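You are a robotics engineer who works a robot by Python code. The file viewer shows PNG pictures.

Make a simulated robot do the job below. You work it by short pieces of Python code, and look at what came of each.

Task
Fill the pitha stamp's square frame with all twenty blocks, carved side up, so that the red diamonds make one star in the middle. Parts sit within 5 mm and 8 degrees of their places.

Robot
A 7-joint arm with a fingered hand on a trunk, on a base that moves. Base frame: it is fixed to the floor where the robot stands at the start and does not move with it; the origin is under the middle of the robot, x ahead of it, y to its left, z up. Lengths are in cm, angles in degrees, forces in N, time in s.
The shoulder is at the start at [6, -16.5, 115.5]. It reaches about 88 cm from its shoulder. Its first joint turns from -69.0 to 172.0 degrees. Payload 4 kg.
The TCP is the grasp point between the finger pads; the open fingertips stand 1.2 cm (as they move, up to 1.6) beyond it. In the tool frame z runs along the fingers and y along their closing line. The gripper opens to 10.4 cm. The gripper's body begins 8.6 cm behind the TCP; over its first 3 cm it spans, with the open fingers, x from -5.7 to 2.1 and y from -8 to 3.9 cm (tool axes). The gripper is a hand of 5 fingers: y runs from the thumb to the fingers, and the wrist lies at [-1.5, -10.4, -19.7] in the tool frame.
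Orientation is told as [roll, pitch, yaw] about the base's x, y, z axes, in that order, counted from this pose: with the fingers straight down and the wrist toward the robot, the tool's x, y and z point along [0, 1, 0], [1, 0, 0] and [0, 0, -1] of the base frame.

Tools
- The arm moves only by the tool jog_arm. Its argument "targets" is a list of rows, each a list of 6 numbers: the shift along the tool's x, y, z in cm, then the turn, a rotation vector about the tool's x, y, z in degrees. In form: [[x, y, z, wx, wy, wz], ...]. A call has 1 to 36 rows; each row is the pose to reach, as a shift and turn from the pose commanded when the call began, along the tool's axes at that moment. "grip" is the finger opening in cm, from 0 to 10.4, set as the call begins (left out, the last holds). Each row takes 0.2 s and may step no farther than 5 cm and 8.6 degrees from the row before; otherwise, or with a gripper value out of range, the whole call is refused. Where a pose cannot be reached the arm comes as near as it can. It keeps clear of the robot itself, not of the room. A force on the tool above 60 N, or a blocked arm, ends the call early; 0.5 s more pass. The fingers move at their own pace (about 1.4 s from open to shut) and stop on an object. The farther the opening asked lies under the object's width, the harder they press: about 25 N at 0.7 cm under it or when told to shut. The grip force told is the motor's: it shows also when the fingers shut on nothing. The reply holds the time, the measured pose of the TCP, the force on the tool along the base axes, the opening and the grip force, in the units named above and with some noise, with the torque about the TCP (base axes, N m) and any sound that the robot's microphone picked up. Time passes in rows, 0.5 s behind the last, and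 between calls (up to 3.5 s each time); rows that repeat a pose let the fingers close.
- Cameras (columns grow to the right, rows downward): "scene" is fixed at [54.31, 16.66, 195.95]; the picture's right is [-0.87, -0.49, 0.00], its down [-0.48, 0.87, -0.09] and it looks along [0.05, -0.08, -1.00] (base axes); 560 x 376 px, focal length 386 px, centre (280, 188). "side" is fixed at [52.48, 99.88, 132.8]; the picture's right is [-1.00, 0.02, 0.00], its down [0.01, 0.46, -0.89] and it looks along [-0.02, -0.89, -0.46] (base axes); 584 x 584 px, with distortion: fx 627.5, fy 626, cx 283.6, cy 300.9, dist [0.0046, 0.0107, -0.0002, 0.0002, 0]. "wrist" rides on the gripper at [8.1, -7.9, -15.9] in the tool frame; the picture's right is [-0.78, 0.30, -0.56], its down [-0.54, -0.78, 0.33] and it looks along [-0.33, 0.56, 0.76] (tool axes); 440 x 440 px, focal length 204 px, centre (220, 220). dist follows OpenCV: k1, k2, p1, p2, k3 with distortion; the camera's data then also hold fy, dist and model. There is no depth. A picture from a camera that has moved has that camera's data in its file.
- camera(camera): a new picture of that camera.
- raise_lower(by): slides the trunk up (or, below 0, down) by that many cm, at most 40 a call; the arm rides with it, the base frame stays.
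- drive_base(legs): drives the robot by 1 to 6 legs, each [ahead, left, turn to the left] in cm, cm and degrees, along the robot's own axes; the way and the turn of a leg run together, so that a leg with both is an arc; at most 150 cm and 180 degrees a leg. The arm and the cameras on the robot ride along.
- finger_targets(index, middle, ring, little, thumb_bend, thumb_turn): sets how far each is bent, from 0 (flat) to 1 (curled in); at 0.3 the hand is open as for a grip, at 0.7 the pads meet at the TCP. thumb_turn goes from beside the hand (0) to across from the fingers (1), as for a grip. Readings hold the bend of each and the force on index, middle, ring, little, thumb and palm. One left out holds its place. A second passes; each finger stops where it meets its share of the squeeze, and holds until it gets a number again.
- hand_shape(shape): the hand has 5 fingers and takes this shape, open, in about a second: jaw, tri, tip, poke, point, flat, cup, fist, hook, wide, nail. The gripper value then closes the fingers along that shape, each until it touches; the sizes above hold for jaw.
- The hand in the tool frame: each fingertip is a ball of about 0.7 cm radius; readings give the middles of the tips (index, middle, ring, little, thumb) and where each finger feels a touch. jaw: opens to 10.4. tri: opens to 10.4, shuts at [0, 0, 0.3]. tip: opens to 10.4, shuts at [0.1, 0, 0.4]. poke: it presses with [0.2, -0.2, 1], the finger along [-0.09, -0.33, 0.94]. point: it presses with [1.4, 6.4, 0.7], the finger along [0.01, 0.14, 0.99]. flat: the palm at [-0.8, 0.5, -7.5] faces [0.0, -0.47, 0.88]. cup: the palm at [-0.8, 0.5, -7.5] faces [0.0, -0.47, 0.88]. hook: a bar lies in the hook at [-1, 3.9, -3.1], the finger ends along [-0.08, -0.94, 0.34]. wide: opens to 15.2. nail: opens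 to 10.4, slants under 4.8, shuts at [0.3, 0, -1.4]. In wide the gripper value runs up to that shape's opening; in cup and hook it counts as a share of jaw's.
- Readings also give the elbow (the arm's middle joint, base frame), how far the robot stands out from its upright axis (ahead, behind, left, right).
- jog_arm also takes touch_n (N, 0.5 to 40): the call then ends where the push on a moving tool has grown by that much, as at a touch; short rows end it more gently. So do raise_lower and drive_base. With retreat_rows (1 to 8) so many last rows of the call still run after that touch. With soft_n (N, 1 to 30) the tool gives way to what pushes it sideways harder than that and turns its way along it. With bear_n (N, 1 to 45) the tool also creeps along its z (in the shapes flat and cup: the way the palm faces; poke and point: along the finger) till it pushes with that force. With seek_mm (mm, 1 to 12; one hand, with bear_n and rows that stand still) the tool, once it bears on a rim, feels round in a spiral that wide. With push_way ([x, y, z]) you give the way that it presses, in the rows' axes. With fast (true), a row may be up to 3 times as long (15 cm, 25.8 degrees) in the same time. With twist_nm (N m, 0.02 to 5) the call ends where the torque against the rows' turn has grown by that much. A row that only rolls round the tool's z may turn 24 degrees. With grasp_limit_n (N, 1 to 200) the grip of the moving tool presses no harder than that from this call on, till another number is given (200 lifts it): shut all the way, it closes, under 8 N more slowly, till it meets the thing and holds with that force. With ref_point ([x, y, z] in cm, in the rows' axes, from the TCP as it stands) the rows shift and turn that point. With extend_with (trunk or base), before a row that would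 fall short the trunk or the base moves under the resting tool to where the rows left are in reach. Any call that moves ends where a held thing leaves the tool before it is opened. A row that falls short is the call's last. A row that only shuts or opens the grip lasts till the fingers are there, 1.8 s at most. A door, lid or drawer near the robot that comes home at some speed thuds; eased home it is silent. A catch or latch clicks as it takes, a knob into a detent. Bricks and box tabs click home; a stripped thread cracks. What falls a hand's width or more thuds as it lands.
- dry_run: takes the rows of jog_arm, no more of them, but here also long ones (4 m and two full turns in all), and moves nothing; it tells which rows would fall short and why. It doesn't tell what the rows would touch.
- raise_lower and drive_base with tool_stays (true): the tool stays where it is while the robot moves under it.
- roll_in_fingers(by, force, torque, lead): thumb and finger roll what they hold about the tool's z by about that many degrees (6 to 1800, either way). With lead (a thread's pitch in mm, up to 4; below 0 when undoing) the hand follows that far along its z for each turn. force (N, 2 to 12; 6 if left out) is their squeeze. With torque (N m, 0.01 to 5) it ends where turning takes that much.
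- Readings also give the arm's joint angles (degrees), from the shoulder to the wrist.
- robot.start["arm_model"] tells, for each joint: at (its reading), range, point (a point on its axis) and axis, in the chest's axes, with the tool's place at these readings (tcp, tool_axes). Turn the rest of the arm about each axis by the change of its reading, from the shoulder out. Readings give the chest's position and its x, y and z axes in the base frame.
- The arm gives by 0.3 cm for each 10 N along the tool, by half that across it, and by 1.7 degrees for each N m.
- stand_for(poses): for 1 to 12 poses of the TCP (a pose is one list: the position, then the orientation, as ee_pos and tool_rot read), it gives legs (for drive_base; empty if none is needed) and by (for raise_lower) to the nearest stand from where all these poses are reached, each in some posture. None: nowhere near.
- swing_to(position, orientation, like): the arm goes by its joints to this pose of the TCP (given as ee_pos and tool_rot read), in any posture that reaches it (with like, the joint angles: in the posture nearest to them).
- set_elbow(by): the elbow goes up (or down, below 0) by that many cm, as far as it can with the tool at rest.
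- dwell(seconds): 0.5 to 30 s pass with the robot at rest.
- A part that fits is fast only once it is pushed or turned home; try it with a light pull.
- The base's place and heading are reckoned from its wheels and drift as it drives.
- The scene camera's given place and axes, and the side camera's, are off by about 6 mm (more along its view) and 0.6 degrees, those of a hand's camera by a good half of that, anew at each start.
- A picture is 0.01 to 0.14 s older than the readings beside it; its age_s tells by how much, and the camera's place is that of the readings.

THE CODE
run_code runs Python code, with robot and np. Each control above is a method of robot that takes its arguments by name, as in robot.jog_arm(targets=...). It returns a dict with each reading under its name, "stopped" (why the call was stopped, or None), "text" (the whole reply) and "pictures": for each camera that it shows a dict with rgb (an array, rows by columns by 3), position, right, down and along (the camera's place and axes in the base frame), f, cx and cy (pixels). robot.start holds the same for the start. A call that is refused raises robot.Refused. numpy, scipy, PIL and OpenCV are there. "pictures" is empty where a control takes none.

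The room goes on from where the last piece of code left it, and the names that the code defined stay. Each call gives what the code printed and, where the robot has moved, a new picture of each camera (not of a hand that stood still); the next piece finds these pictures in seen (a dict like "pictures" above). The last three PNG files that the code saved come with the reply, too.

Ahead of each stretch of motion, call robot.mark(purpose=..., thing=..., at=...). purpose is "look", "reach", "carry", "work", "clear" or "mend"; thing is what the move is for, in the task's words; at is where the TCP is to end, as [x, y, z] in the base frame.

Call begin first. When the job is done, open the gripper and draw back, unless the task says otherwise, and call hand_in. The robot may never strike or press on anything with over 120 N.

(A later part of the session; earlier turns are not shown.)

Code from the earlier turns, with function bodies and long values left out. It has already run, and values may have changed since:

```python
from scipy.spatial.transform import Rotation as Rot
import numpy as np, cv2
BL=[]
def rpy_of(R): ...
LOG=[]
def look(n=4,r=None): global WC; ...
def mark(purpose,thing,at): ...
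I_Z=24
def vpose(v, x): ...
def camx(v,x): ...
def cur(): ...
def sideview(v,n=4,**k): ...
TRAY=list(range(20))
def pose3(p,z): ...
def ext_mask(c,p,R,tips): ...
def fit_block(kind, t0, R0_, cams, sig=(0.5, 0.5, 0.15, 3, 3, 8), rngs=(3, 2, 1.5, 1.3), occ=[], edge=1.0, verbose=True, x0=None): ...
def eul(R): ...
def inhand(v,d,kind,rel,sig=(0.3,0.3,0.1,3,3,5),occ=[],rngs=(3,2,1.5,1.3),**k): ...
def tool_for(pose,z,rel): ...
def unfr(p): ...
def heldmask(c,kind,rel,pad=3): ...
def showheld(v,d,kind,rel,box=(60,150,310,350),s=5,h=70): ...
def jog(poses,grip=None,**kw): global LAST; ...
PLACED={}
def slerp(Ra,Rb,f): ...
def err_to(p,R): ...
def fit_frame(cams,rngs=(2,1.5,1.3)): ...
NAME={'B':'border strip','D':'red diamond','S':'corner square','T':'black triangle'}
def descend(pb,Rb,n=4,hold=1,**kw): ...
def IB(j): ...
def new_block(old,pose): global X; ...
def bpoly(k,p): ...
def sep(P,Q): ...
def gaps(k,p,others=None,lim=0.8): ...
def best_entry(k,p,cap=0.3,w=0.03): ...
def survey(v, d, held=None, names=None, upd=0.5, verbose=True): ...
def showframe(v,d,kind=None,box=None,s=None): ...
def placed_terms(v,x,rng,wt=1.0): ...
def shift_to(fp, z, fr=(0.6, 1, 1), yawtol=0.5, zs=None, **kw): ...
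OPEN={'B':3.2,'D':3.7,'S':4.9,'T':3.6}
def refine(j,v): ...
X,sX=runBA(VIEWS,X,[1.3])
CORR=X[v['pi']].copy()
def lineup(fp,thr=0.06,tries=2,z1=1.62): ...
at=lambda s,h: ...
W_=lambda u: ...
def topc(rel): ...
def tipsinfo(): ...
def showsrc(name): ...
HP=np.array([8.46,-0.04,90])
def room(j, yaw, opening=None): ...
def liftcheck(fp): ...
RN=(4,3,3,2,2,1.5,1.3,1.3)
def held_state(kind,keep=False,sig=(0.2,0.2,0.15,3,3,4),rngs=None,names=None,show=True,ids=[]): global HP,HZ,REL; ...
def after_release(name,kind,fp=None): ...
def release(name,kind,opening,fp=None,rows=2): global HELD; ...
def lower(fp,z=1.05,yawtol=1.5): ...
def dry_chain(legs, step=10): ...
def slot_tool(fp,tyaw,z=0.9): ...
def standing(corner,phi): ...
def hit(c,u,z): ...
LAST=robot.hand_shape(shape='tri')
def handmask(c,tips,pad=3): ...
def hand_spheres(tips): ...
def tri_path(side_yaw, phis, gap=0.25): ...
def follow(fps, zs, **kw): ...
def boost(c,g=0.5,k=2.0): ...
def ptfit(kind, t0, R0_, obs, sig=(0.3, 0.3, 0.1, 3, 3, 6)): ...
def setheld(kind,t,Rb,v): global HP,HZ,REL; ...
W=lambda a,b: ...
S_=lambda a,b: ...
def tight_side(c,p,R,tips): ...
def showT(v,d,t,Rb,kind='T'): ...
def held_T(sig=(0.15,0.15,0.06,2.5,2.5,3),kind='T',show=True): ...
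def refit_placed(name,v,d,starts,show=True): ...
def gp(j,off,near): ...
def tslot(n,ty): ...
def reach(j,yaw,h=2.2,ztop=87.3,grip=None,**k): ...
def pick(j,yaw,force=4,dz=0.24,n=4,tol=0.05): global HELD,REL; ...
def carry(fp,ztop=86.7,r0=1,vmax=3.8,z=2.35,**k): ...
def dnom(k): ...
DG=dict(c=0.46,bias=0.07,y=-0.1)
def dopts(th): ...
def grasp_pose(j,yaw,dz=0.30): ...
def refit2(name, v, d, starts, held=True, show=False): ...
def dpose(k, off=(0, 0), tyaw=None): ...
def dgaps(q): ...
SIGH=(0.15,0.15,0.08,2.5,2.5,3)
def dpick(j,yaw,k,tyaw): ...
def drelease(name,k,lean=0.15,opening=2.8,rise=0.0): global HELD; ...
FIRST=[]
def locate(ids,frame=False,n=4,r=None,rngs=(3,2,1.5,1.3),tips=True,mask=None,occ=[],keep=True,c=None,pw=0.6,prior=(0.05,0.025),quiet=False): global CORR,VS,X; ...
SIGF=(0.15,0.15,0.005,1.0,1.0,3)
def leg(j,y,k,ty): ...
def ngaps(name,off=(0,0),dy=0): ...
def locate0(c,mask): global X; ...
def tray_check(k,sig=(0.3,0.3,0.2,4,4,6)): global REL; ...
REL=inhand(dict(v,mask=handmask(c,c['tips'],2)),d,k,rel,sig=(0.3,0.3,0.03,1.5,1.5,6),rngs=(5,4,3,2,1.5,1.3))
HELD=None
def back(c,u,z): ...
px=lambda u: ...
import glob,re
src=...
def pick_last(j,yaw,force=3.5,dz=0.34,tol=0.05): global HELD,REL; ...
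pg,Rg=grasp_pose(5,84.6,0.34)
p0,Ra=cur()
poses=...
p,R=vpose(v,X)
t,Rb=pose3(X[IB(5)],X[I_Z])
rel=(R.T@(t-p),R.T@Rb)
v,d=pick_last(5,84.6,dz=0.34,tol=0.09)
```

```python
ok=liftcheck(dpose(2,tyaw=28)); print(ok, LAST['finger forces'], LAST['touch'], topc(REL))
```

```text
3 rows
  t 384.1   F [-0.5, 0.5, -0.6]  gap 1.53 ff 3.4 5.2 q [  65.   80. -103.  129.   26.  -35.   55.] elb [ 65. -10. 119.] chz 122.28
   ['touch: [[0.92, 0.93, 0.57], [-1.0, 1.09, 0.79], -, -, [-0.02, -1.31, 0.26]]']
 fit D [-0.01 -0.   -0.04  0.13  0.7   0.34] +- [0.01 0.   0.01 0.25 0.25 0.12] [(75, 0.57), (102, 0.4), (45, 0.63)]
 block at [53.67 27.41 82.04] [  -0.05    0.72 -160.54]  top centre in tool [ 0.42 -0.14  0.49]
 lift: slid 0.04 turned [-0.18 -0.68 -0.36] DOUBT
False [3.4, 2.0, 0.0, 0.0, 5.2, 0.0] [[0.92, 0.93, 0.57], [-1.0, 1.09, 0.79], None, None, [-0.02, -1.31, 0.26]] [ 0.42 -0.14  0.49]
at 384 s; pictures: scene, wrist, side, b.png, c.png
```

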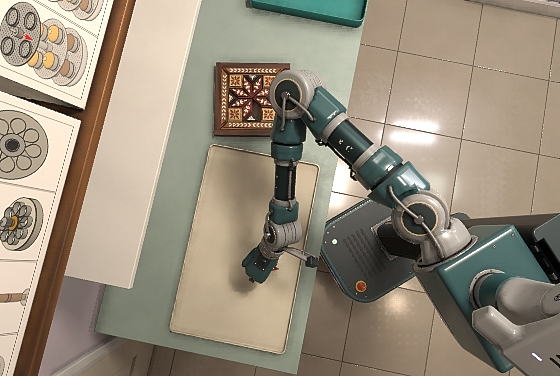

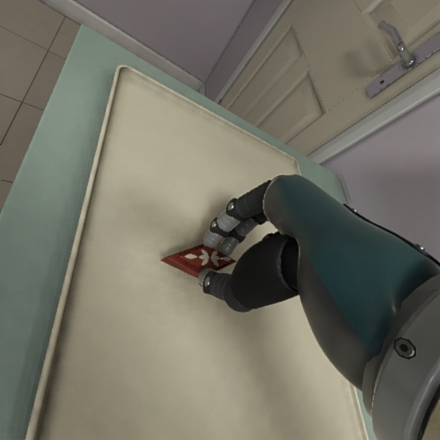

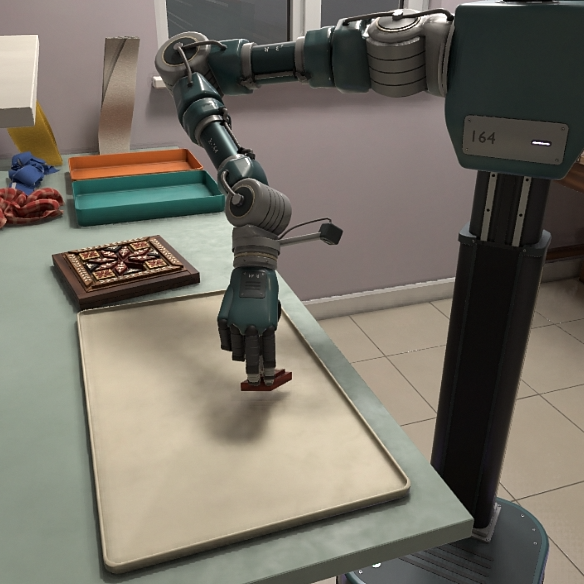

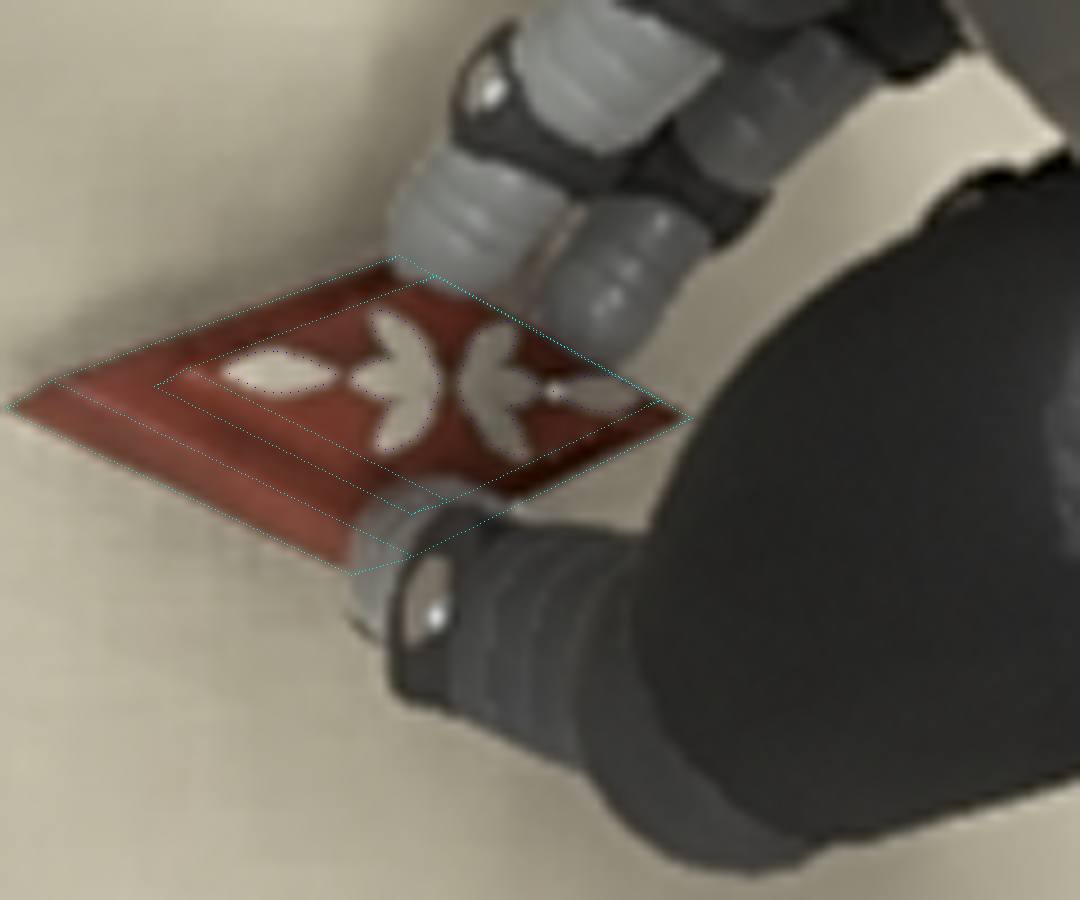

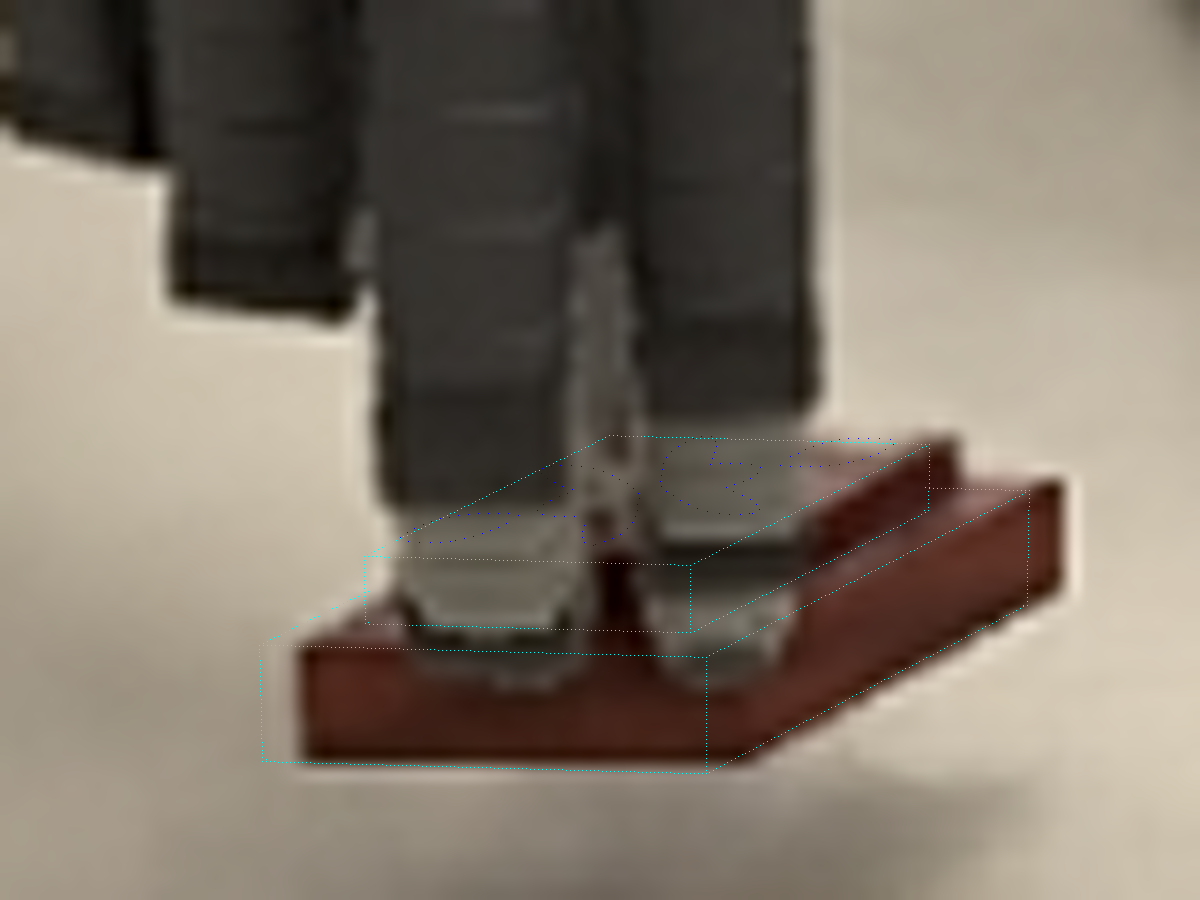

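```python
print(LAST['fingertips'], LOG[-2][2]['fingertips'])
c=look(8,LAST); v=locate0(c,heldmask(c,'D',REL)); p,R=vpose(v,X)
for z0 in (0.35,0.42,0.5):
    ray=topc(REL)-np.array([8.1,-7.9,-15.9]); ray/=ray[2]
    rel=(REL[0]+ray*(z0-topc(REL)[2]),REL[1])
    r=inhand(dict(v,mask=handmask(c,c['tips'])),None,'D',rel,sig=(0.3,0.3,0.3,4,4,6),rngs=(2,1.5,1.3,1.3))
# side camera alone, for the hand's offset
d=sideview(v,4); cs=camx(d,X)
t,Rb=fit_block('D',p+R@REL[0]+[-0.3,0,0],R@REL[1],[(cs,ext_mask(cs,p,R,c['tips']),1)],sig=(0.3,0.1,0.3,1,1,2),rngs=(4,3,2,1.5)); print(t-(p+R@REL[0]))
```

```text
[[0.97, 1.37, 0.44], [-0.88, 1.67, 0.41], [-2.51, -0.6, -6.09], [-3.69, -0.77, -6.7], [0.02, -1.83, 0.33]] [[0.93, 1.39, 0.52], [-0.88, 1.67, 0.41], [-2.5, -0.76, -5.9], [-3.53, -0.74, -6.45], [0.02, -1.83, 0.33]]
 fit D [-0.03 -0.   -0.03 -0.55 -1.34  0.36] +- [0.02 0.01 0.04 0.28 0.39 0.13] [(75, 0.45), (101, 0.38)]
 block at [53.57 27.37 82.15] [  -0.59   -0.62 -160.18]  top centre in tool [ 0.46 -0.19  0.38]
 fit D [ 0.01  0.01  0.04 -0.54 -1.35  0.36] +- [0.02 0.01 0.04 0.28 0.39 0.13] [(75, 0.45), (101, 0.38)]
 block at [53.57 27.37 82.15] [  -0.59   -0.62 -160.18]  top centre in tool [ 0.46 -0.19  0.38]
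 fit D [ 0.06  0.03  0.12 -0.53 -1.35  0.36] +- [0.02 0.01 0.04 0.28 0.39 0.13] [(75, 0.45), (101, 0.37)]
 block at [53.57 27.37 82.15] [  -0.58   -0.63 -160.18]  top centre in tool [ 0.46 -0.19  0.38]
 fit D [ 0.01  0.    0.06 -0.88 -0.89  0.56] +- [0.04 0.09 0.07 0.64 0.49 0.66] [(53, 0.2)]
[-0.34  0.01  0.06]
at 384 s; pictures: none, as the robot has not moved
```

```python
REL=r; CORR[:3]=[-0.02,0.04,0.05]
fp=dpose(2,(0.0,0.03),tyaw=28); ph,Rh=tool_for(unfr(fp),X[31]+2.35,REL); print(fp,ph,rpy_of(Rh))
v,d=carry(fp); print(topc(REL), HP[:2]-dnom(2)[:2]); print({n:np.round(q,2).tolist() for n,(k,q) in PLACED.items()})
```

```text
[ -1.48   3.61 112.5 ] [ 78.84 -12.2   86.03] [-0.97 -1.54 25.63]
17 rows
  t 388.3   F [0.4, 0.7, 0.0]  gap 1.53 ff 3.3 4.8 q [  62.  123. -114.  103.   31.   -6.   71.] elb [ 50. -27. 130.] chz 122.37
   ['touch: [[0.88, 0.93, 0.42], [-1.12, 1.03, 0.66], -, -, [0.0, -1.36, 0.43]]']
   [3.3, 1.7, 0.0, 0.0, 4.8, 0.0]
  locate [ 0.   -0.1  -0.01  0.04 -0.14 -0.02] +- [0.   0.   0.   0.02 0.02 0.01] med 0.34 n 2305
 fit D [ 0.02 -0.    0.01 -0.16 -0.45  0.44] +- [0.01 0.01 0.02 0.27 0.35 0.13] [(76, 0.85), (102, 0.51), (27, 0.34), (7, 0.11)]
 block at [ 78.37 -12.02  83.41] [ -0.02  -0.51 141.49]  top centre in tool [ 0.47 -0.19  0.37]
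 survey {'BS': [0.02, -0.01, -0.01], 'BE': [-0.0, -0.03, -0.33], 'BN': [-0.01, -0.05, 0.39], 'BW': [0.01, -0.02, -0.09], 'SNW': [-0.03, 0.01, -0.07], 'SSE': [0.01, 0.01, -0.14], 'TW': [0.04, -0.01, -0.39], 'TS': [0.01, -0.01, 0.17], 'SWS': [0.01, 0.01, 0.13]}
 IN FRAME [ -1.65   3.54 113.15] above floor 2.14 tilt [-0.02 -0.51] {'BW': 0.287, 'D0': 0.472, 'D7': 0.471, 'D6': 0.435, 'D5': 0.465, 'D4': 0.3, 'D1': 0.22, 'TW': 0.451, 'SWS': -0.266, 'D3': 0.017}
[ 0.47 -0.19  0.37] [-0.17 -0.04]
{'BS': [-8.45, 0.1, -89.96], 'BE': [-0.04, -8.46, -0.2], 'BN': [8.45, -0.01, 90.06], 'BW': [-0.08, 8.42, 180.03], 'SNW': [5.16, 5.18, 90.06], 'SEN': [5.17, -5.18, 89.92], 'SSE': [-5.19, -5.19, 90.0], 'TN': [6.08, 0.21, 90.3], 'TE': [0.0, -6.1, -0.68], 'D0': [3.74, 1.65, -157.69], 'D7': [3.74, -1.53, 157.54], 'D6': [1.68, -3.76, 112.44], 'D5': [-1.44, -3.7, 66.05], 'D4': [-3.69, -1.66, -157.01], 'D1': [1.48, 3.6, 67.29], 'TW': [0.14, 6.08, -179.91], 'TS': [-6.11, -0.0, -89.89], 'SWS': [-4.96, 5.12, 88.32], 'D3': [-3.49, 1.3, 157.66]}
at 388 s; pictures: scene, wrist, side, b.png, c.png
```

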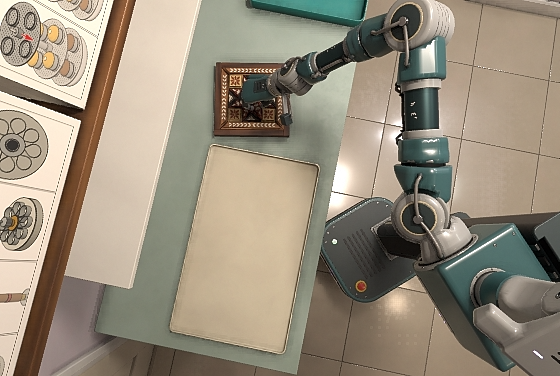

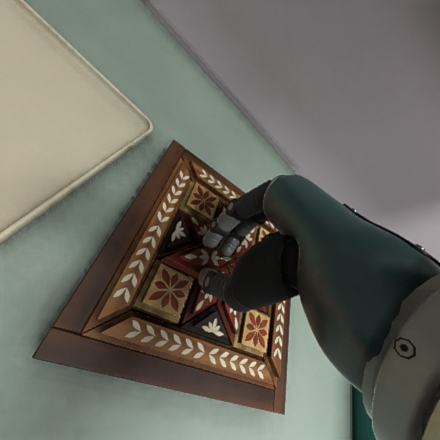

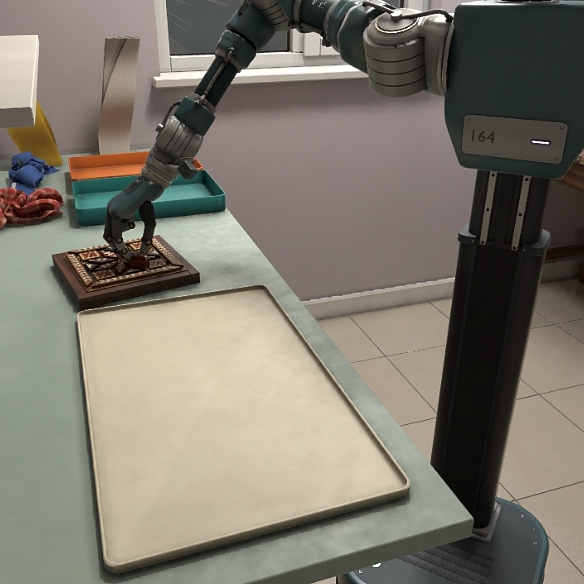

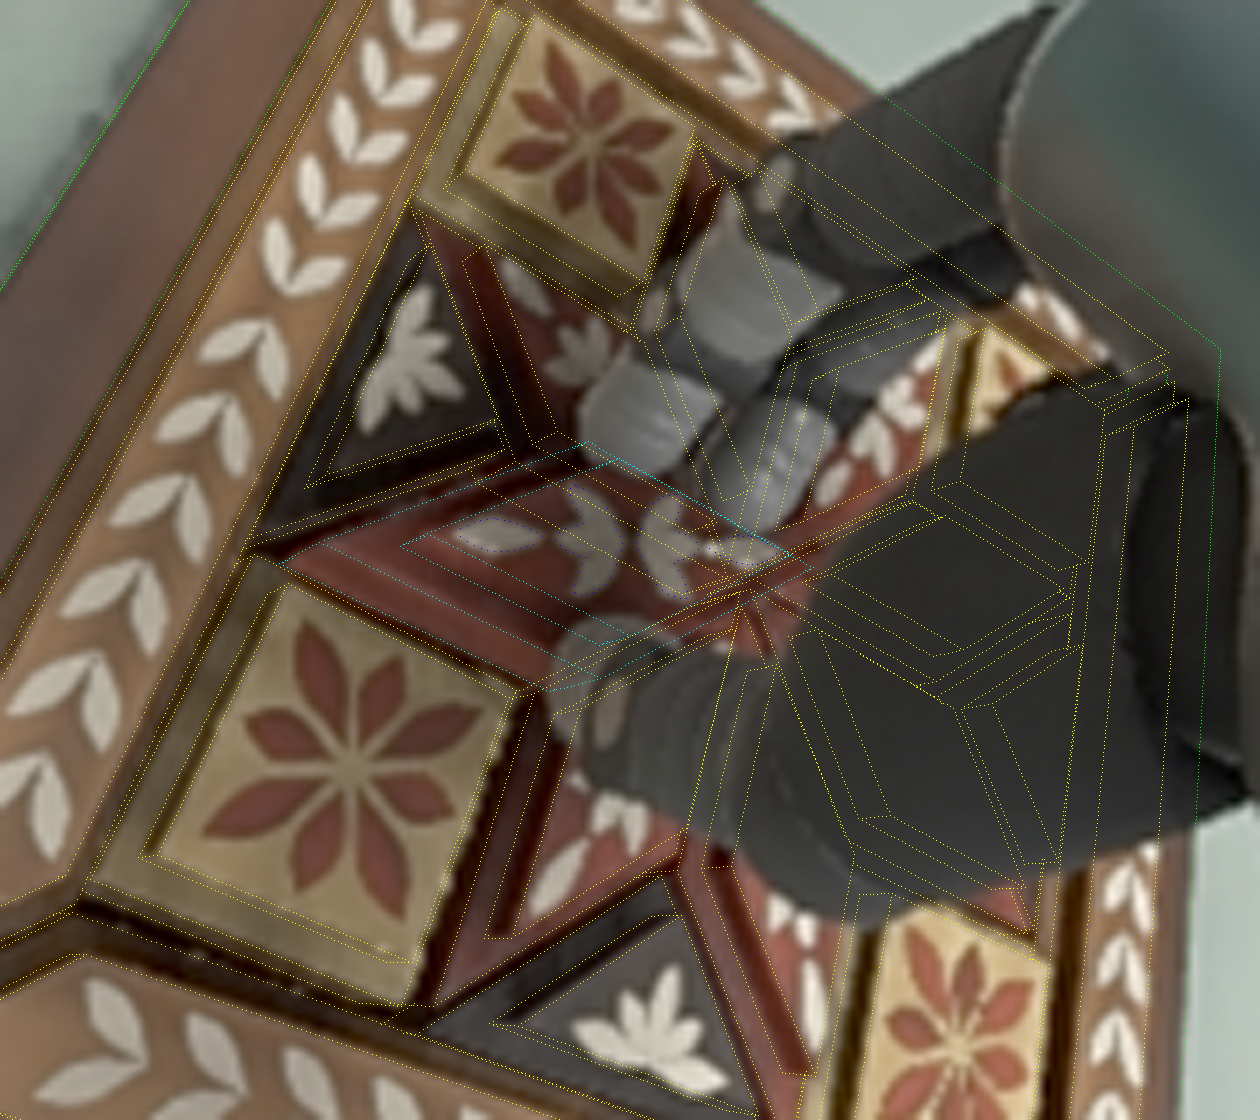

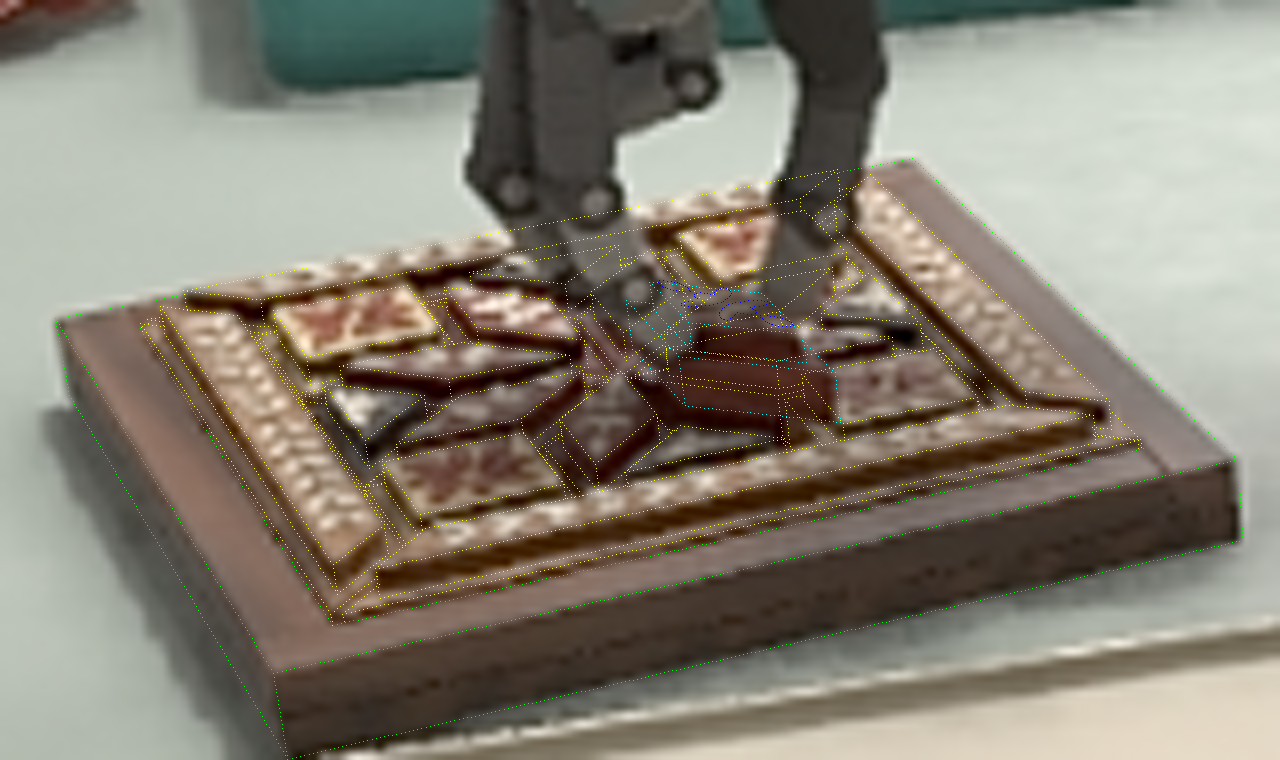

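```python
follow([dpose(2,o) for o in [(-0.08,0.05),(-0.08,0.08),(-0.35,0.16),(-0.62,0.2)]],[1.92,1.62,1.6,1.6],touch_n=2.5)
v,d=held_state('D',sig=SIGH); print(topc(REL), HP[:2]-dnom(2)[:2]); print({n:np.round(PLACED[n][1],2).tolist() for n in ['SWS','D3','D1','TW']})
```

```text
4 rows
  t 389.5   F [0.8, 0.5, 0.1]  gap 1.54 ff 3.3 4.8 q [  65.  124. -116.  104.   30.   -8.   71.] elb [ 50. -28. 129.] chz 122.37
   ['touch: [[0.87, 0.87, 0.49], [-1.0, 1.09, 0.66], -, -, [-0.05, -1.3, 0.41]]']
  locate [ 0.09 -0.01  0.09  0.07 -0.1   0.03] +- [0.   0.   0.   0.01 0.02 0.01] med 0.29 n 2166
 fit D [ 0.04  0.01  0.06 -2.    0.92 -0.05] +- [0.01 0.01 0.02 0.55 0.42 0.15] [(61, 0.81), (100, 0.44), (20, 0.23), (6, 0.36)]
 block at [ 77.94 -11.83  82.87] [ -2.01   0.31 140.63]  top centre in tool [ 0.5  -0.22  0.31]
 survey {'BS': [0.01, -0.0, -0.02], 'BE': [0.01, -0.02, -0.13], 'BN': [-0.01, -0.03, 0.15], 'BW': [0.01, -0.01, -0.1], 'SNW': [-0.01, 0.0, 0.17], 'SSE': [0.01, 0.0, -0.25], 'TW': [0.02, -0.01, 0.05], 'TS': [0.01, 0.0, -0.13], 'SWS': [-0.15, 0.01, 0.9]}
 IN FRAME [ -1.95   3.91 112.29] above floor 1.60 tilt [-2.01  0.31] {'BW': -0.106, 'D6': 0.782, 'D4': 0.649, 'D1': 0.567, 'TW': 0.393, 'SWS': -0.422, 'D3': 0.05}
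[ 0.5  -0.22  0.31] [-0.46  0.32]
{'SWS': [-5.03, 5.13, 88.77], 'D3': [-3.49, 1.3, 157.66], 'D1': [1.48, 3.6, 67.29], 'TW': [0.15, 6.07, -179.89]}
at 389 s; pictures: scene, wrist, side, b.png, c.png
```

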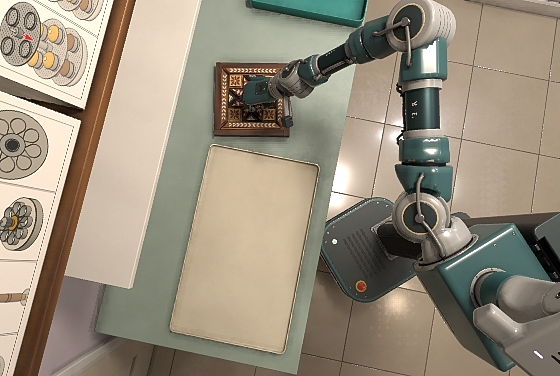

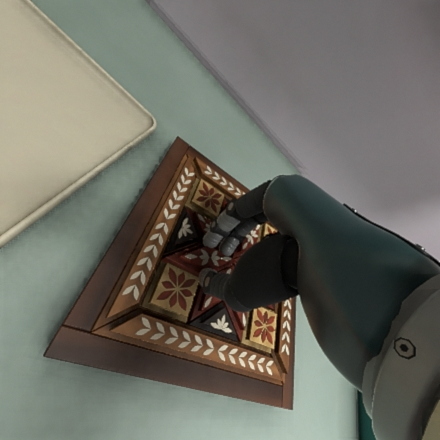

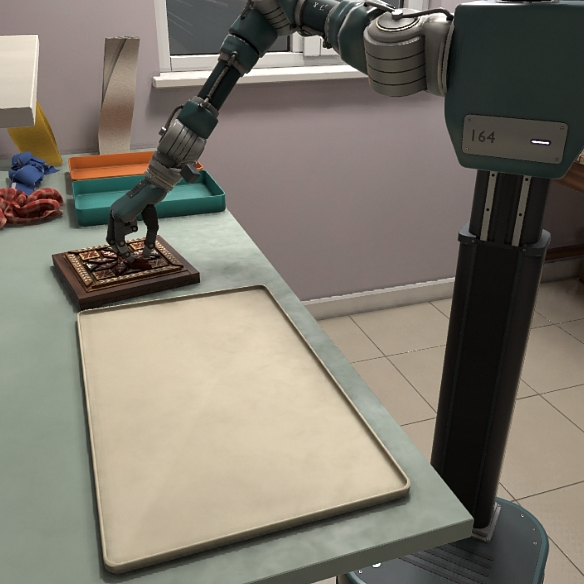

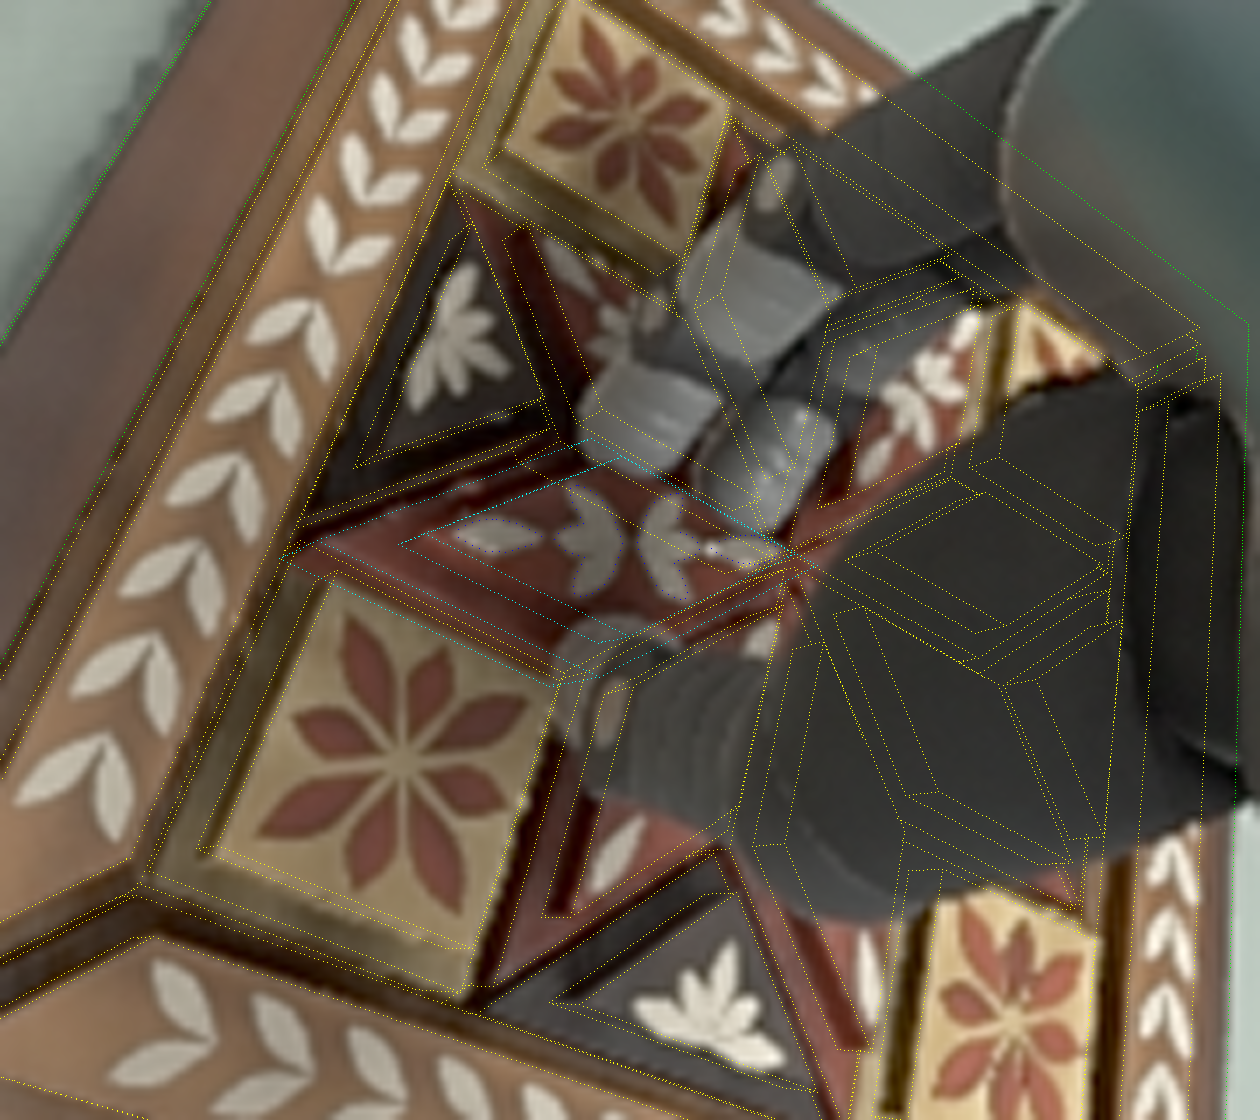

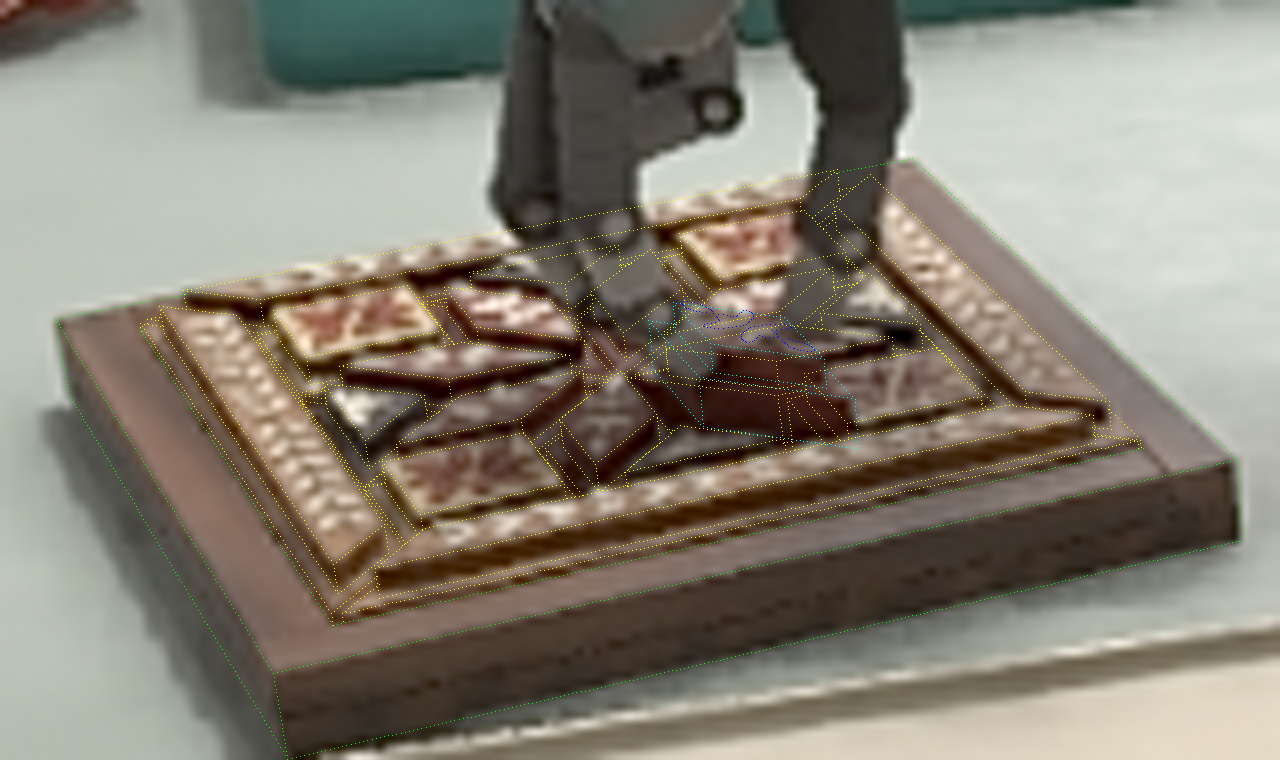

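```python
PLACED['SWS'][1]=np.array([-5.11,5.13,89.2])
for n in ['SWS','D1','D3','TW']:
    q0=PLACED[n][1].copy(); refit2(n,v,d,[q0,q0+[0.08,0,0],q0-[0.08,0,0]],show=True); PLACED[n][1]=q0
best=max(((min(dgaps(dpose(2,(a,b))).values()),a,b) for a in np.arange(-0.2,0.2,0.02) for b in np.arange(-0.2,0.2,0.02)))
print(best,dgaps(dpose(2,best[1:])))
print(dgaps(dpose(2,(0.6,-0.12))), ngaps('D1',(0.13,0)))
```

```text
start [-5.11  5.13 89.2 ] -> [-5.13  5.15 89.58] score 45.9 132
  start [-5.03  5.13 89.2 ] -> [-5.13  5.15 89.58] score 45.9 132
  start [-5.19  5.13 89.2 ] -> [-5.13  5.15 89.58] score 45.9 132
  SWS [-5.13  5.15 89.58] score 46 n 132 moved [-0.02  0.02  0.38]
  start [ 1.48  3.6  67.29] -> [ 1.49  3.57 68.03] score 10.1 136
  start [ 1.56  3.6  67.29] -> [ 1.48  3.57 68.  ] score 10.1 136
  start [ 1.4   3.6  67.29] -> [ 1.48  3.57 67.65] score 10.2 136
  D1 [ 1.48  3.57 67.65] score 10 n 136 moved [-0.   -0.02  0.35]
  start [ -3.49   1.3  157.66] -> [ -3.49   1.29 157.65] score 19.5 127
  start [ -3.41   1.3  157.66] -> [ -3.49   1.29 157.65] score 19.5 127
  start [ -3.57   1.3  157.66] -> [ -3.49   1.29 157.64] score 19.5 127
  D3 [ -3.49   1.29 157.65] score 20 n 127 moved [-0.   -0.01 -0.02]
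  start [   0.15    6.07 -179.89] -> [   0.17    6.07 -179.95] score 126.7 70
  start [   0.23    6.07 -179.89] -> [   0.17    6.07 -179.96] score 126.7 70
  start [   0.07    6.07 -179.89] -> [   0.17    6.07 -179.93] score 126.8 70
  TW [   0.17    6.07 -179.93] score 127 n 70 moved [ 0.02 -0.01 -0.04]
(0.103, np.float64(-0.0200000000000001), np.float64(0.01999999999999988)) {'BW': 0.202, 'D0': 0.361, 'D7': 0.364, 'D6': 0.325, 'D5': 0.424, 'D4': 0.371, 'D1': 0.111, 'TW': 0.305, 'SWS': 0.103, 'D3': 0.16}
{'BW': 0.342, 'D0': -0.259, 'D7': 0.117, 'D6': 0.43, 'D5': 0.541, 'D1': -0.509, 'TW': -0.034, 'D3': 0.499} {'BW': 0.215, 'SNW': 0.054, 'D0': 0.024, 'D7': 0.266, 'D6': 0.377, 'D5': 0.255, 'D4': 0.415, 'TW': 0.175, 'D3': 0.326}
at 389 s; pictures: none, as the robot has not moved
```

```python
PLACED['SWS'][1]=np.array([-5.13,5.15,89.5]); PLACED['D1'][1]=np.array([1.48,3.585,67.5])
follow([dpose(2,o) for o in [(-0.1,0.15),(0.3,0.0),(0.6,-0.08)]],[1.6,1.6,1.6],touch_n=2.5)
v,d=held_state('D',sig=SIGH); print(topc(REL), HP[:2]-dnom(2)[:2])
for n in ['D1','TW']:
    q0=PLACED[n][1].copy(); refit2(n,v,d,[q0,q0+[0.1,0,0],q0+[0.18,0,0]],show=True); PLACED[n][1]=q0
```

```text
3 rows
  t 390.4   F [0.3, -0.1, -0.5]  gap 1.54 ff 3.3 5.1 q [  63.  122. -115.  102.   32.   -7.   71.] elb [ 51. -28. 129.] chz 122.37
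   ['touch: [[0.9, 0.85, 0.49], [-1.12, 1.07, 0.72], -, -, [-0.03, -1.28, 0.42]]']
  locate [-0.04 -0.08 -0.09  0.02 -0.09  0.04] +- [0.   0.   0.   0.01 0.02 0.01] med 0.27 n 2395
 fit D [ 0.04  0.02  0.06  2.59  0.18 -0.33] +- [0.01 0.01 0.02 0.28 0.4  0.15] [(76, 0.63), (102, 0.47), (14, 0.8), (11, 0.29)]
 block at [ 78.91 -11.69  82.96] [  0.6    0.4  140.34]  top centre in tool [ 0.52 -0.25  0.25]
 survey {'BS': [0.01, -0.01, -0.02], 'BE': [-0.0, 0.01, 0.08], 'BN': [-0.0, -0.01, 0.12], 'BW': [0.01, -0.01, -0.05], 'SNW': [-0.0, -0.01, -0.1], 'SSE': [0.0, 0.01, 0.07], 'TW': [0.02, -0.01, -0.08], 'TS': [0.01, -0.01, 0.29], 'SWS': [-0.0, -0.01, 0.09]}
 IN FRAME [ -1.02   3.58 112.01] above floor 1.69 tilt [0.6 0.4] {'BW': 0.213, 'D0': -0.093, 'D7': 0.217, 'D6': 0.382, 'D5': 0.493, 'D4': 0.665, 'TW': -0.04, 'SWS': 0.646, 'D3': 0.453, 'D1': -0.363}
[ 0.52 -0.25  0.25] [ 0.46 -0.01]
  start [ 1.48  3.58 67.5 ] -> [ 1.52  3.57 66.7 ] score 19.1 85
  start [ 1.58  3.58 67.5 ] -> [ 1.52  3.57 66.76] score 19.2 85
  start [ 1.66  3.58 67.5 ] -> [ 1.52  3.57 66.77] score 19.2 85
  D1 [ 1.52  3.57 66.77] score 19 n 85 moved [ 0.04 -0.01 -0.73]
  start [   0.16    6.07 -179.93] -> [  0.17   6.07 179.94] score 126.5 70
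  start [   0.26    6.07 -179.93] -> [  0.17   6.07 179.93] score 126.4 70
  start [   0.34    6.07 -179.93] -> [  0.18   6.07 179.92] score 126.4 70
  TW [  0.17   6.07 179.94] score 126 n 70 moved [ 0.02 -0.   -0.13]
at 390 s; pictures: scene, wrist, side, b.png, c.png
```

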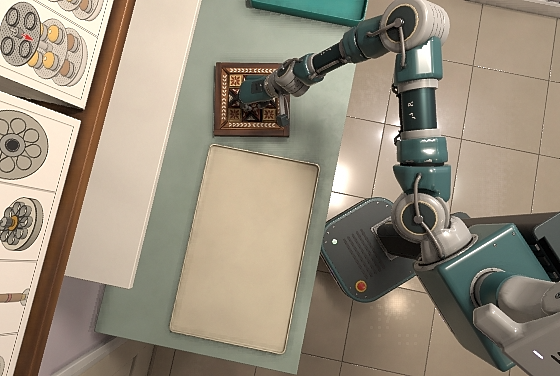

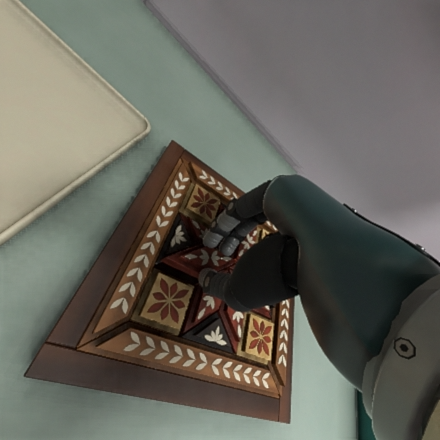

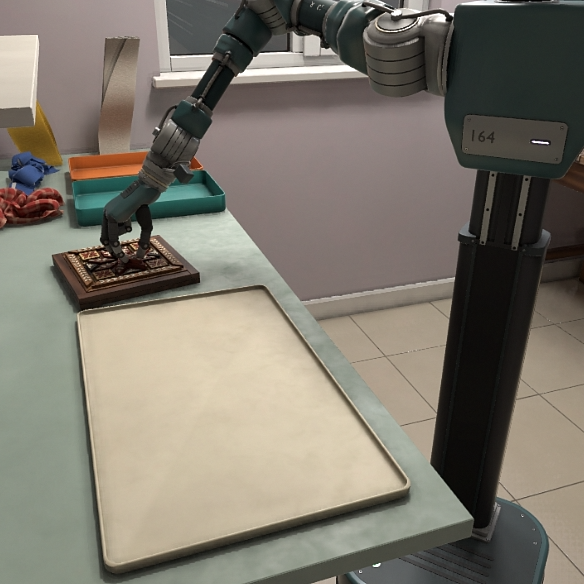

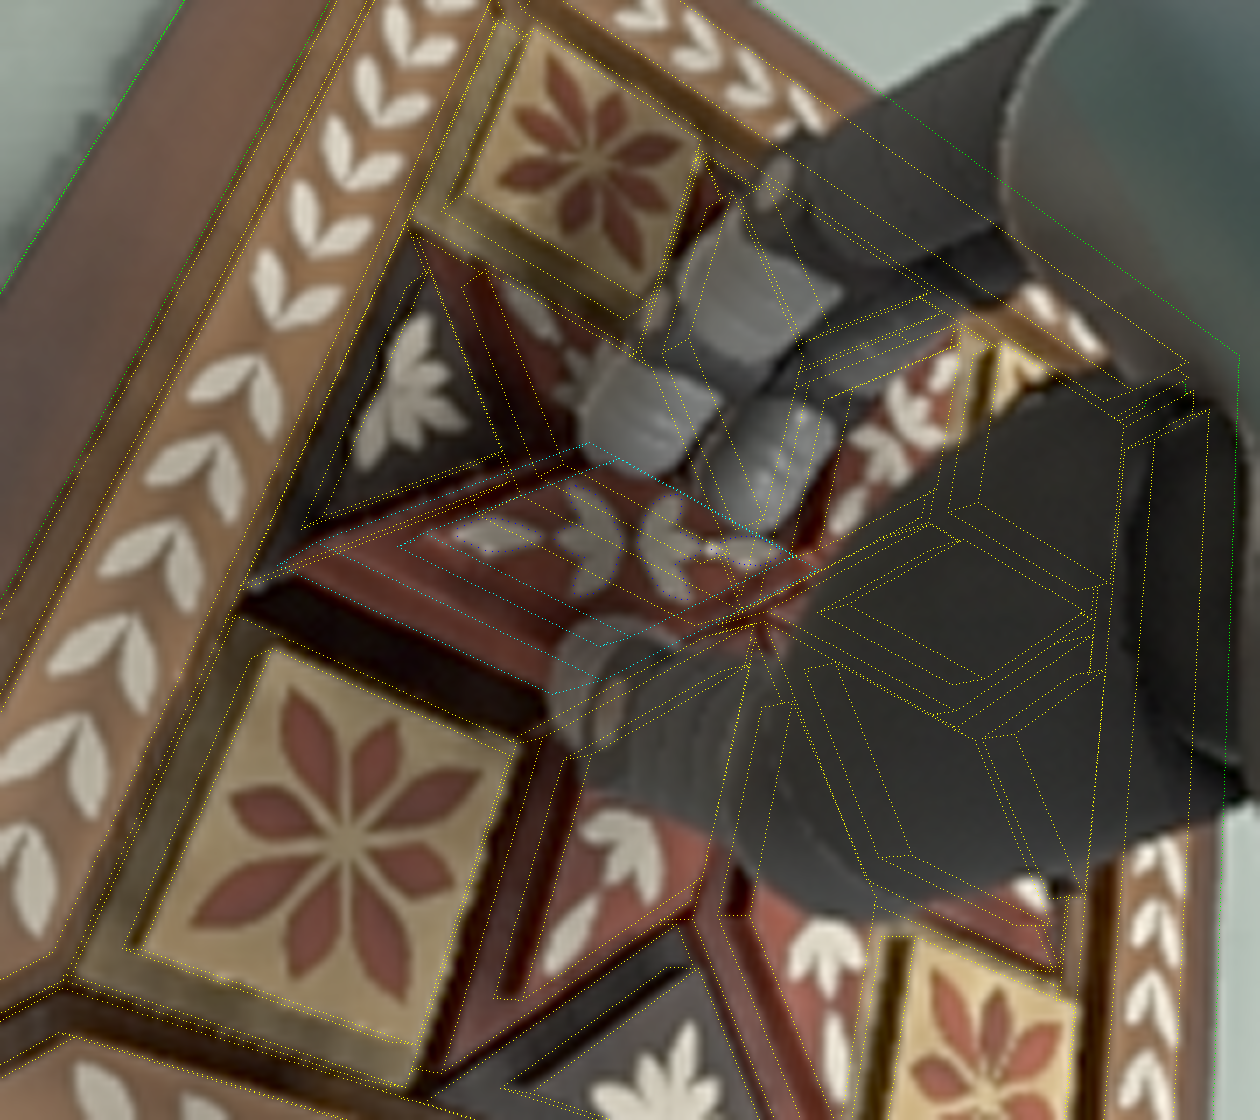

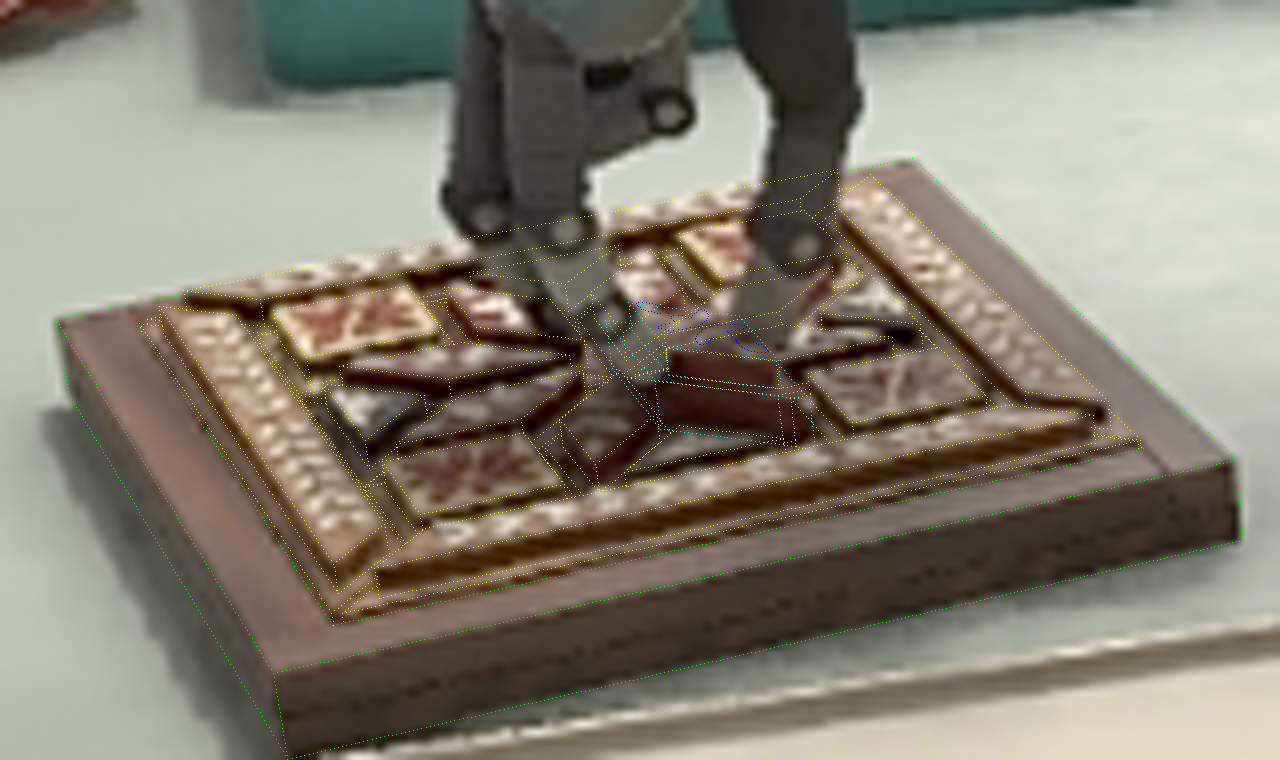

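```python
src='''
def pin(z=0.37,tilt=None):
    global REL
    ray=topc(REL)-np.array([8.1,-7.9,-15.9]); ray/=ray[2]; tc=topc(REL)+ray*(z-topc(REL)[2]); R_=REL[1]
    if tilt is not None:
        p0,Ra=cur(); R_=Ra.T@Rot.from_euler('xyz',[tilt[0],tilt[1],eul(Ra@REL[1])[2]],degrees=True).as_matrix()
    REL=(tc-topc((np.zeros(3),R_)),R_)
'''
open('lib56.py','w').write(src); exec(src)
PLACED['D1'][1]=np.array([1.52,3.57,66.9])
pin(0.36,(0,0)); v,d=held_state('D',sig=SIGF,show=False); print(topc(REL), HP[:2]-dnom(2)[:2])
best=max(((min(dgaps(dpose(2,(a,b))).values()),a,b) for a in np.arange(-0.2,0.2,0.02) for b in np.arange(-0.2,0.2,0.02)))
print(best,dgaps(dpose(2,best[1:])),dgaps(dpose(2,(-0.01,0.08))))
o=np.array([-0.01,0.07])
follow([dpose(2,o+[0.15,0]),dpose(2,o),dpose(2,o)],[1.55,1.48,1.48],touch_n=2.5)
v,d=held_state('D',sig=SIGF); print(topc(REL), HP[:2]-dnom(2)[:2]); print({n:np.round(PLACED[n][1],2).tolist() for n in ['SWS','D3','D1','TW']})
```

```text
locate [-0.04 -0.08 -0.09  0.03 -0.08  0.04] +- [0.   0.   0.   0.01 0.02 0.01] med 0.26 n 2394
 fit D [ 0.01  0.    0.    0.89 -0.05  0.08] +- [0.01 0.   0.   0.27 0.35 0.15] [(79, 0.91), (103, 0.45), (14, 0.48), (10, 0.3)]
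 block at [ 78.96 -11.71  82.85] [  0.9   -0.07 140.42]  top centre in tool [ 0.47 -0.2   0.36]
 survey {'BS': [0.0, -0.01, -0.02], 'BE': [-0.0, 0.0, 0.05], 'BN': [-0.0, -0.01, 0.02], 'BW': [0.01, -0.01, -0.02], 'SNW': [0.0, -0.01, -0.06], 'SSE': [0.0, 0.0, 0.04], 'TW': [0.01, -0.01, -0.05], 'TS': [0.01, -0.01, 0.17], 'SWS': [0.0, -0.01, 0.04]}
 IN FRAME [ -0.99   3.53 112.08] above floor 1.58 tilt [ 0.9  -0.07] {'BW': 0.254, 'D0': -0.129, 'D7': 0.176, 'D6': 0.379, 'D5': 0.49, 'D4': 0.661, 'TW': -0.025, 'SWS': 0.676, 'D3': 0.449, 'D1': -0.361}
[ 0.47 -0.2   0.36] [ 0.49 -0.05]
(0.129, np.float64(-0.0200000000000001), np.float64(0.07999999999999985)) {'BW': 0.134, 'D0': 0.361, 'D7': 0.364, 'D6': 0.325, 'D5': 0.468, 'D4': 0.413, 'TW': 0.271, 'SWS': 0.136, 'D3': 0.202, 'D1': 0.129} {'BW': 0.134, 'D0': 0.351, 'D7': 0.354, 'D6': 0.315, 'D5': 0.461, 'D4': 0.42, 'TW': 0.264, 'SWS': 0.146, 'D3': 0.21, 'D1': 0.119}
3 rows
  t 391.2   F [-0.2, -0.5, 0.3]  gap 1.54 ff 3.3 4.8 q [  64.  122. -115.  103.   31.   -6.   71.] elb [ 51. -28. 129.] chz 122.37
   ['touch: [[0.91, 0.93, 0.54], [-1.13, 1.07, 0.63], -, -, [0.03, -1.27, 0.37]]']
  locate [ 0.11 -0.05  0.01  0.02 -0.05 -0.03] +- [0.   0.   0.   0.01 0.02 0.01] med 0.26 n 2345
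 fit D [-0.   -0.    0.   -0.31 -0.15  0.38] +- [0.01 0.   0.   0.27 0.36 0.15] [(76, 0.64), (101, 0.45), (18, 0.42), (8, 0.47)]
 block at [ 78.53 -11.93  82.78] [  0.52  -0.22 141.28]  top centre in tool [ 0.47 -0.2   0.36]
 survey {'BS': [0.0, -0.01, 0.01], 'BE': [0.0, -0.02, -0.19], 'BN': [0.0, -0.01, 0.02], 'BW': [0.0, -0.01, -0.01], 'SNW': [-0.0, -0.01, -0.01], 'SSE': [-0.0, -0.0, 0.04], 'TW': [0.0, -0.01, -0.01], 'TS': [-0.0, -0.0, -0.02], 'SWS': [-0.0, -0.01, 0.02]}
 IN FRAME [ -1.47   3.54 112.94] above floor 1.51 tilt [ 0.52 -0.22] {'BW': 0.266, 'D0': 0.301, 'D7': 0.301, 'D6': 0.264, 'D5': 0.344, 'D4': 0.377, 'TW': 0.331, 'SWS': 0.146, 'D3': 0.147, 'D1': 0.067}
[ 0.47 -0.2   0.36] [ 0.01 -0.04]
{'SWS': [-5.13, 5.14, 89.57], 'D3': [-3.49, 1.3, 157.66], 'D1': [1.52, 3.57, 66.9], 'TW': [0.17, 6.06, -179.96]}
at 391 s; pictures: scene, wrist, side, b.png, c.png
```

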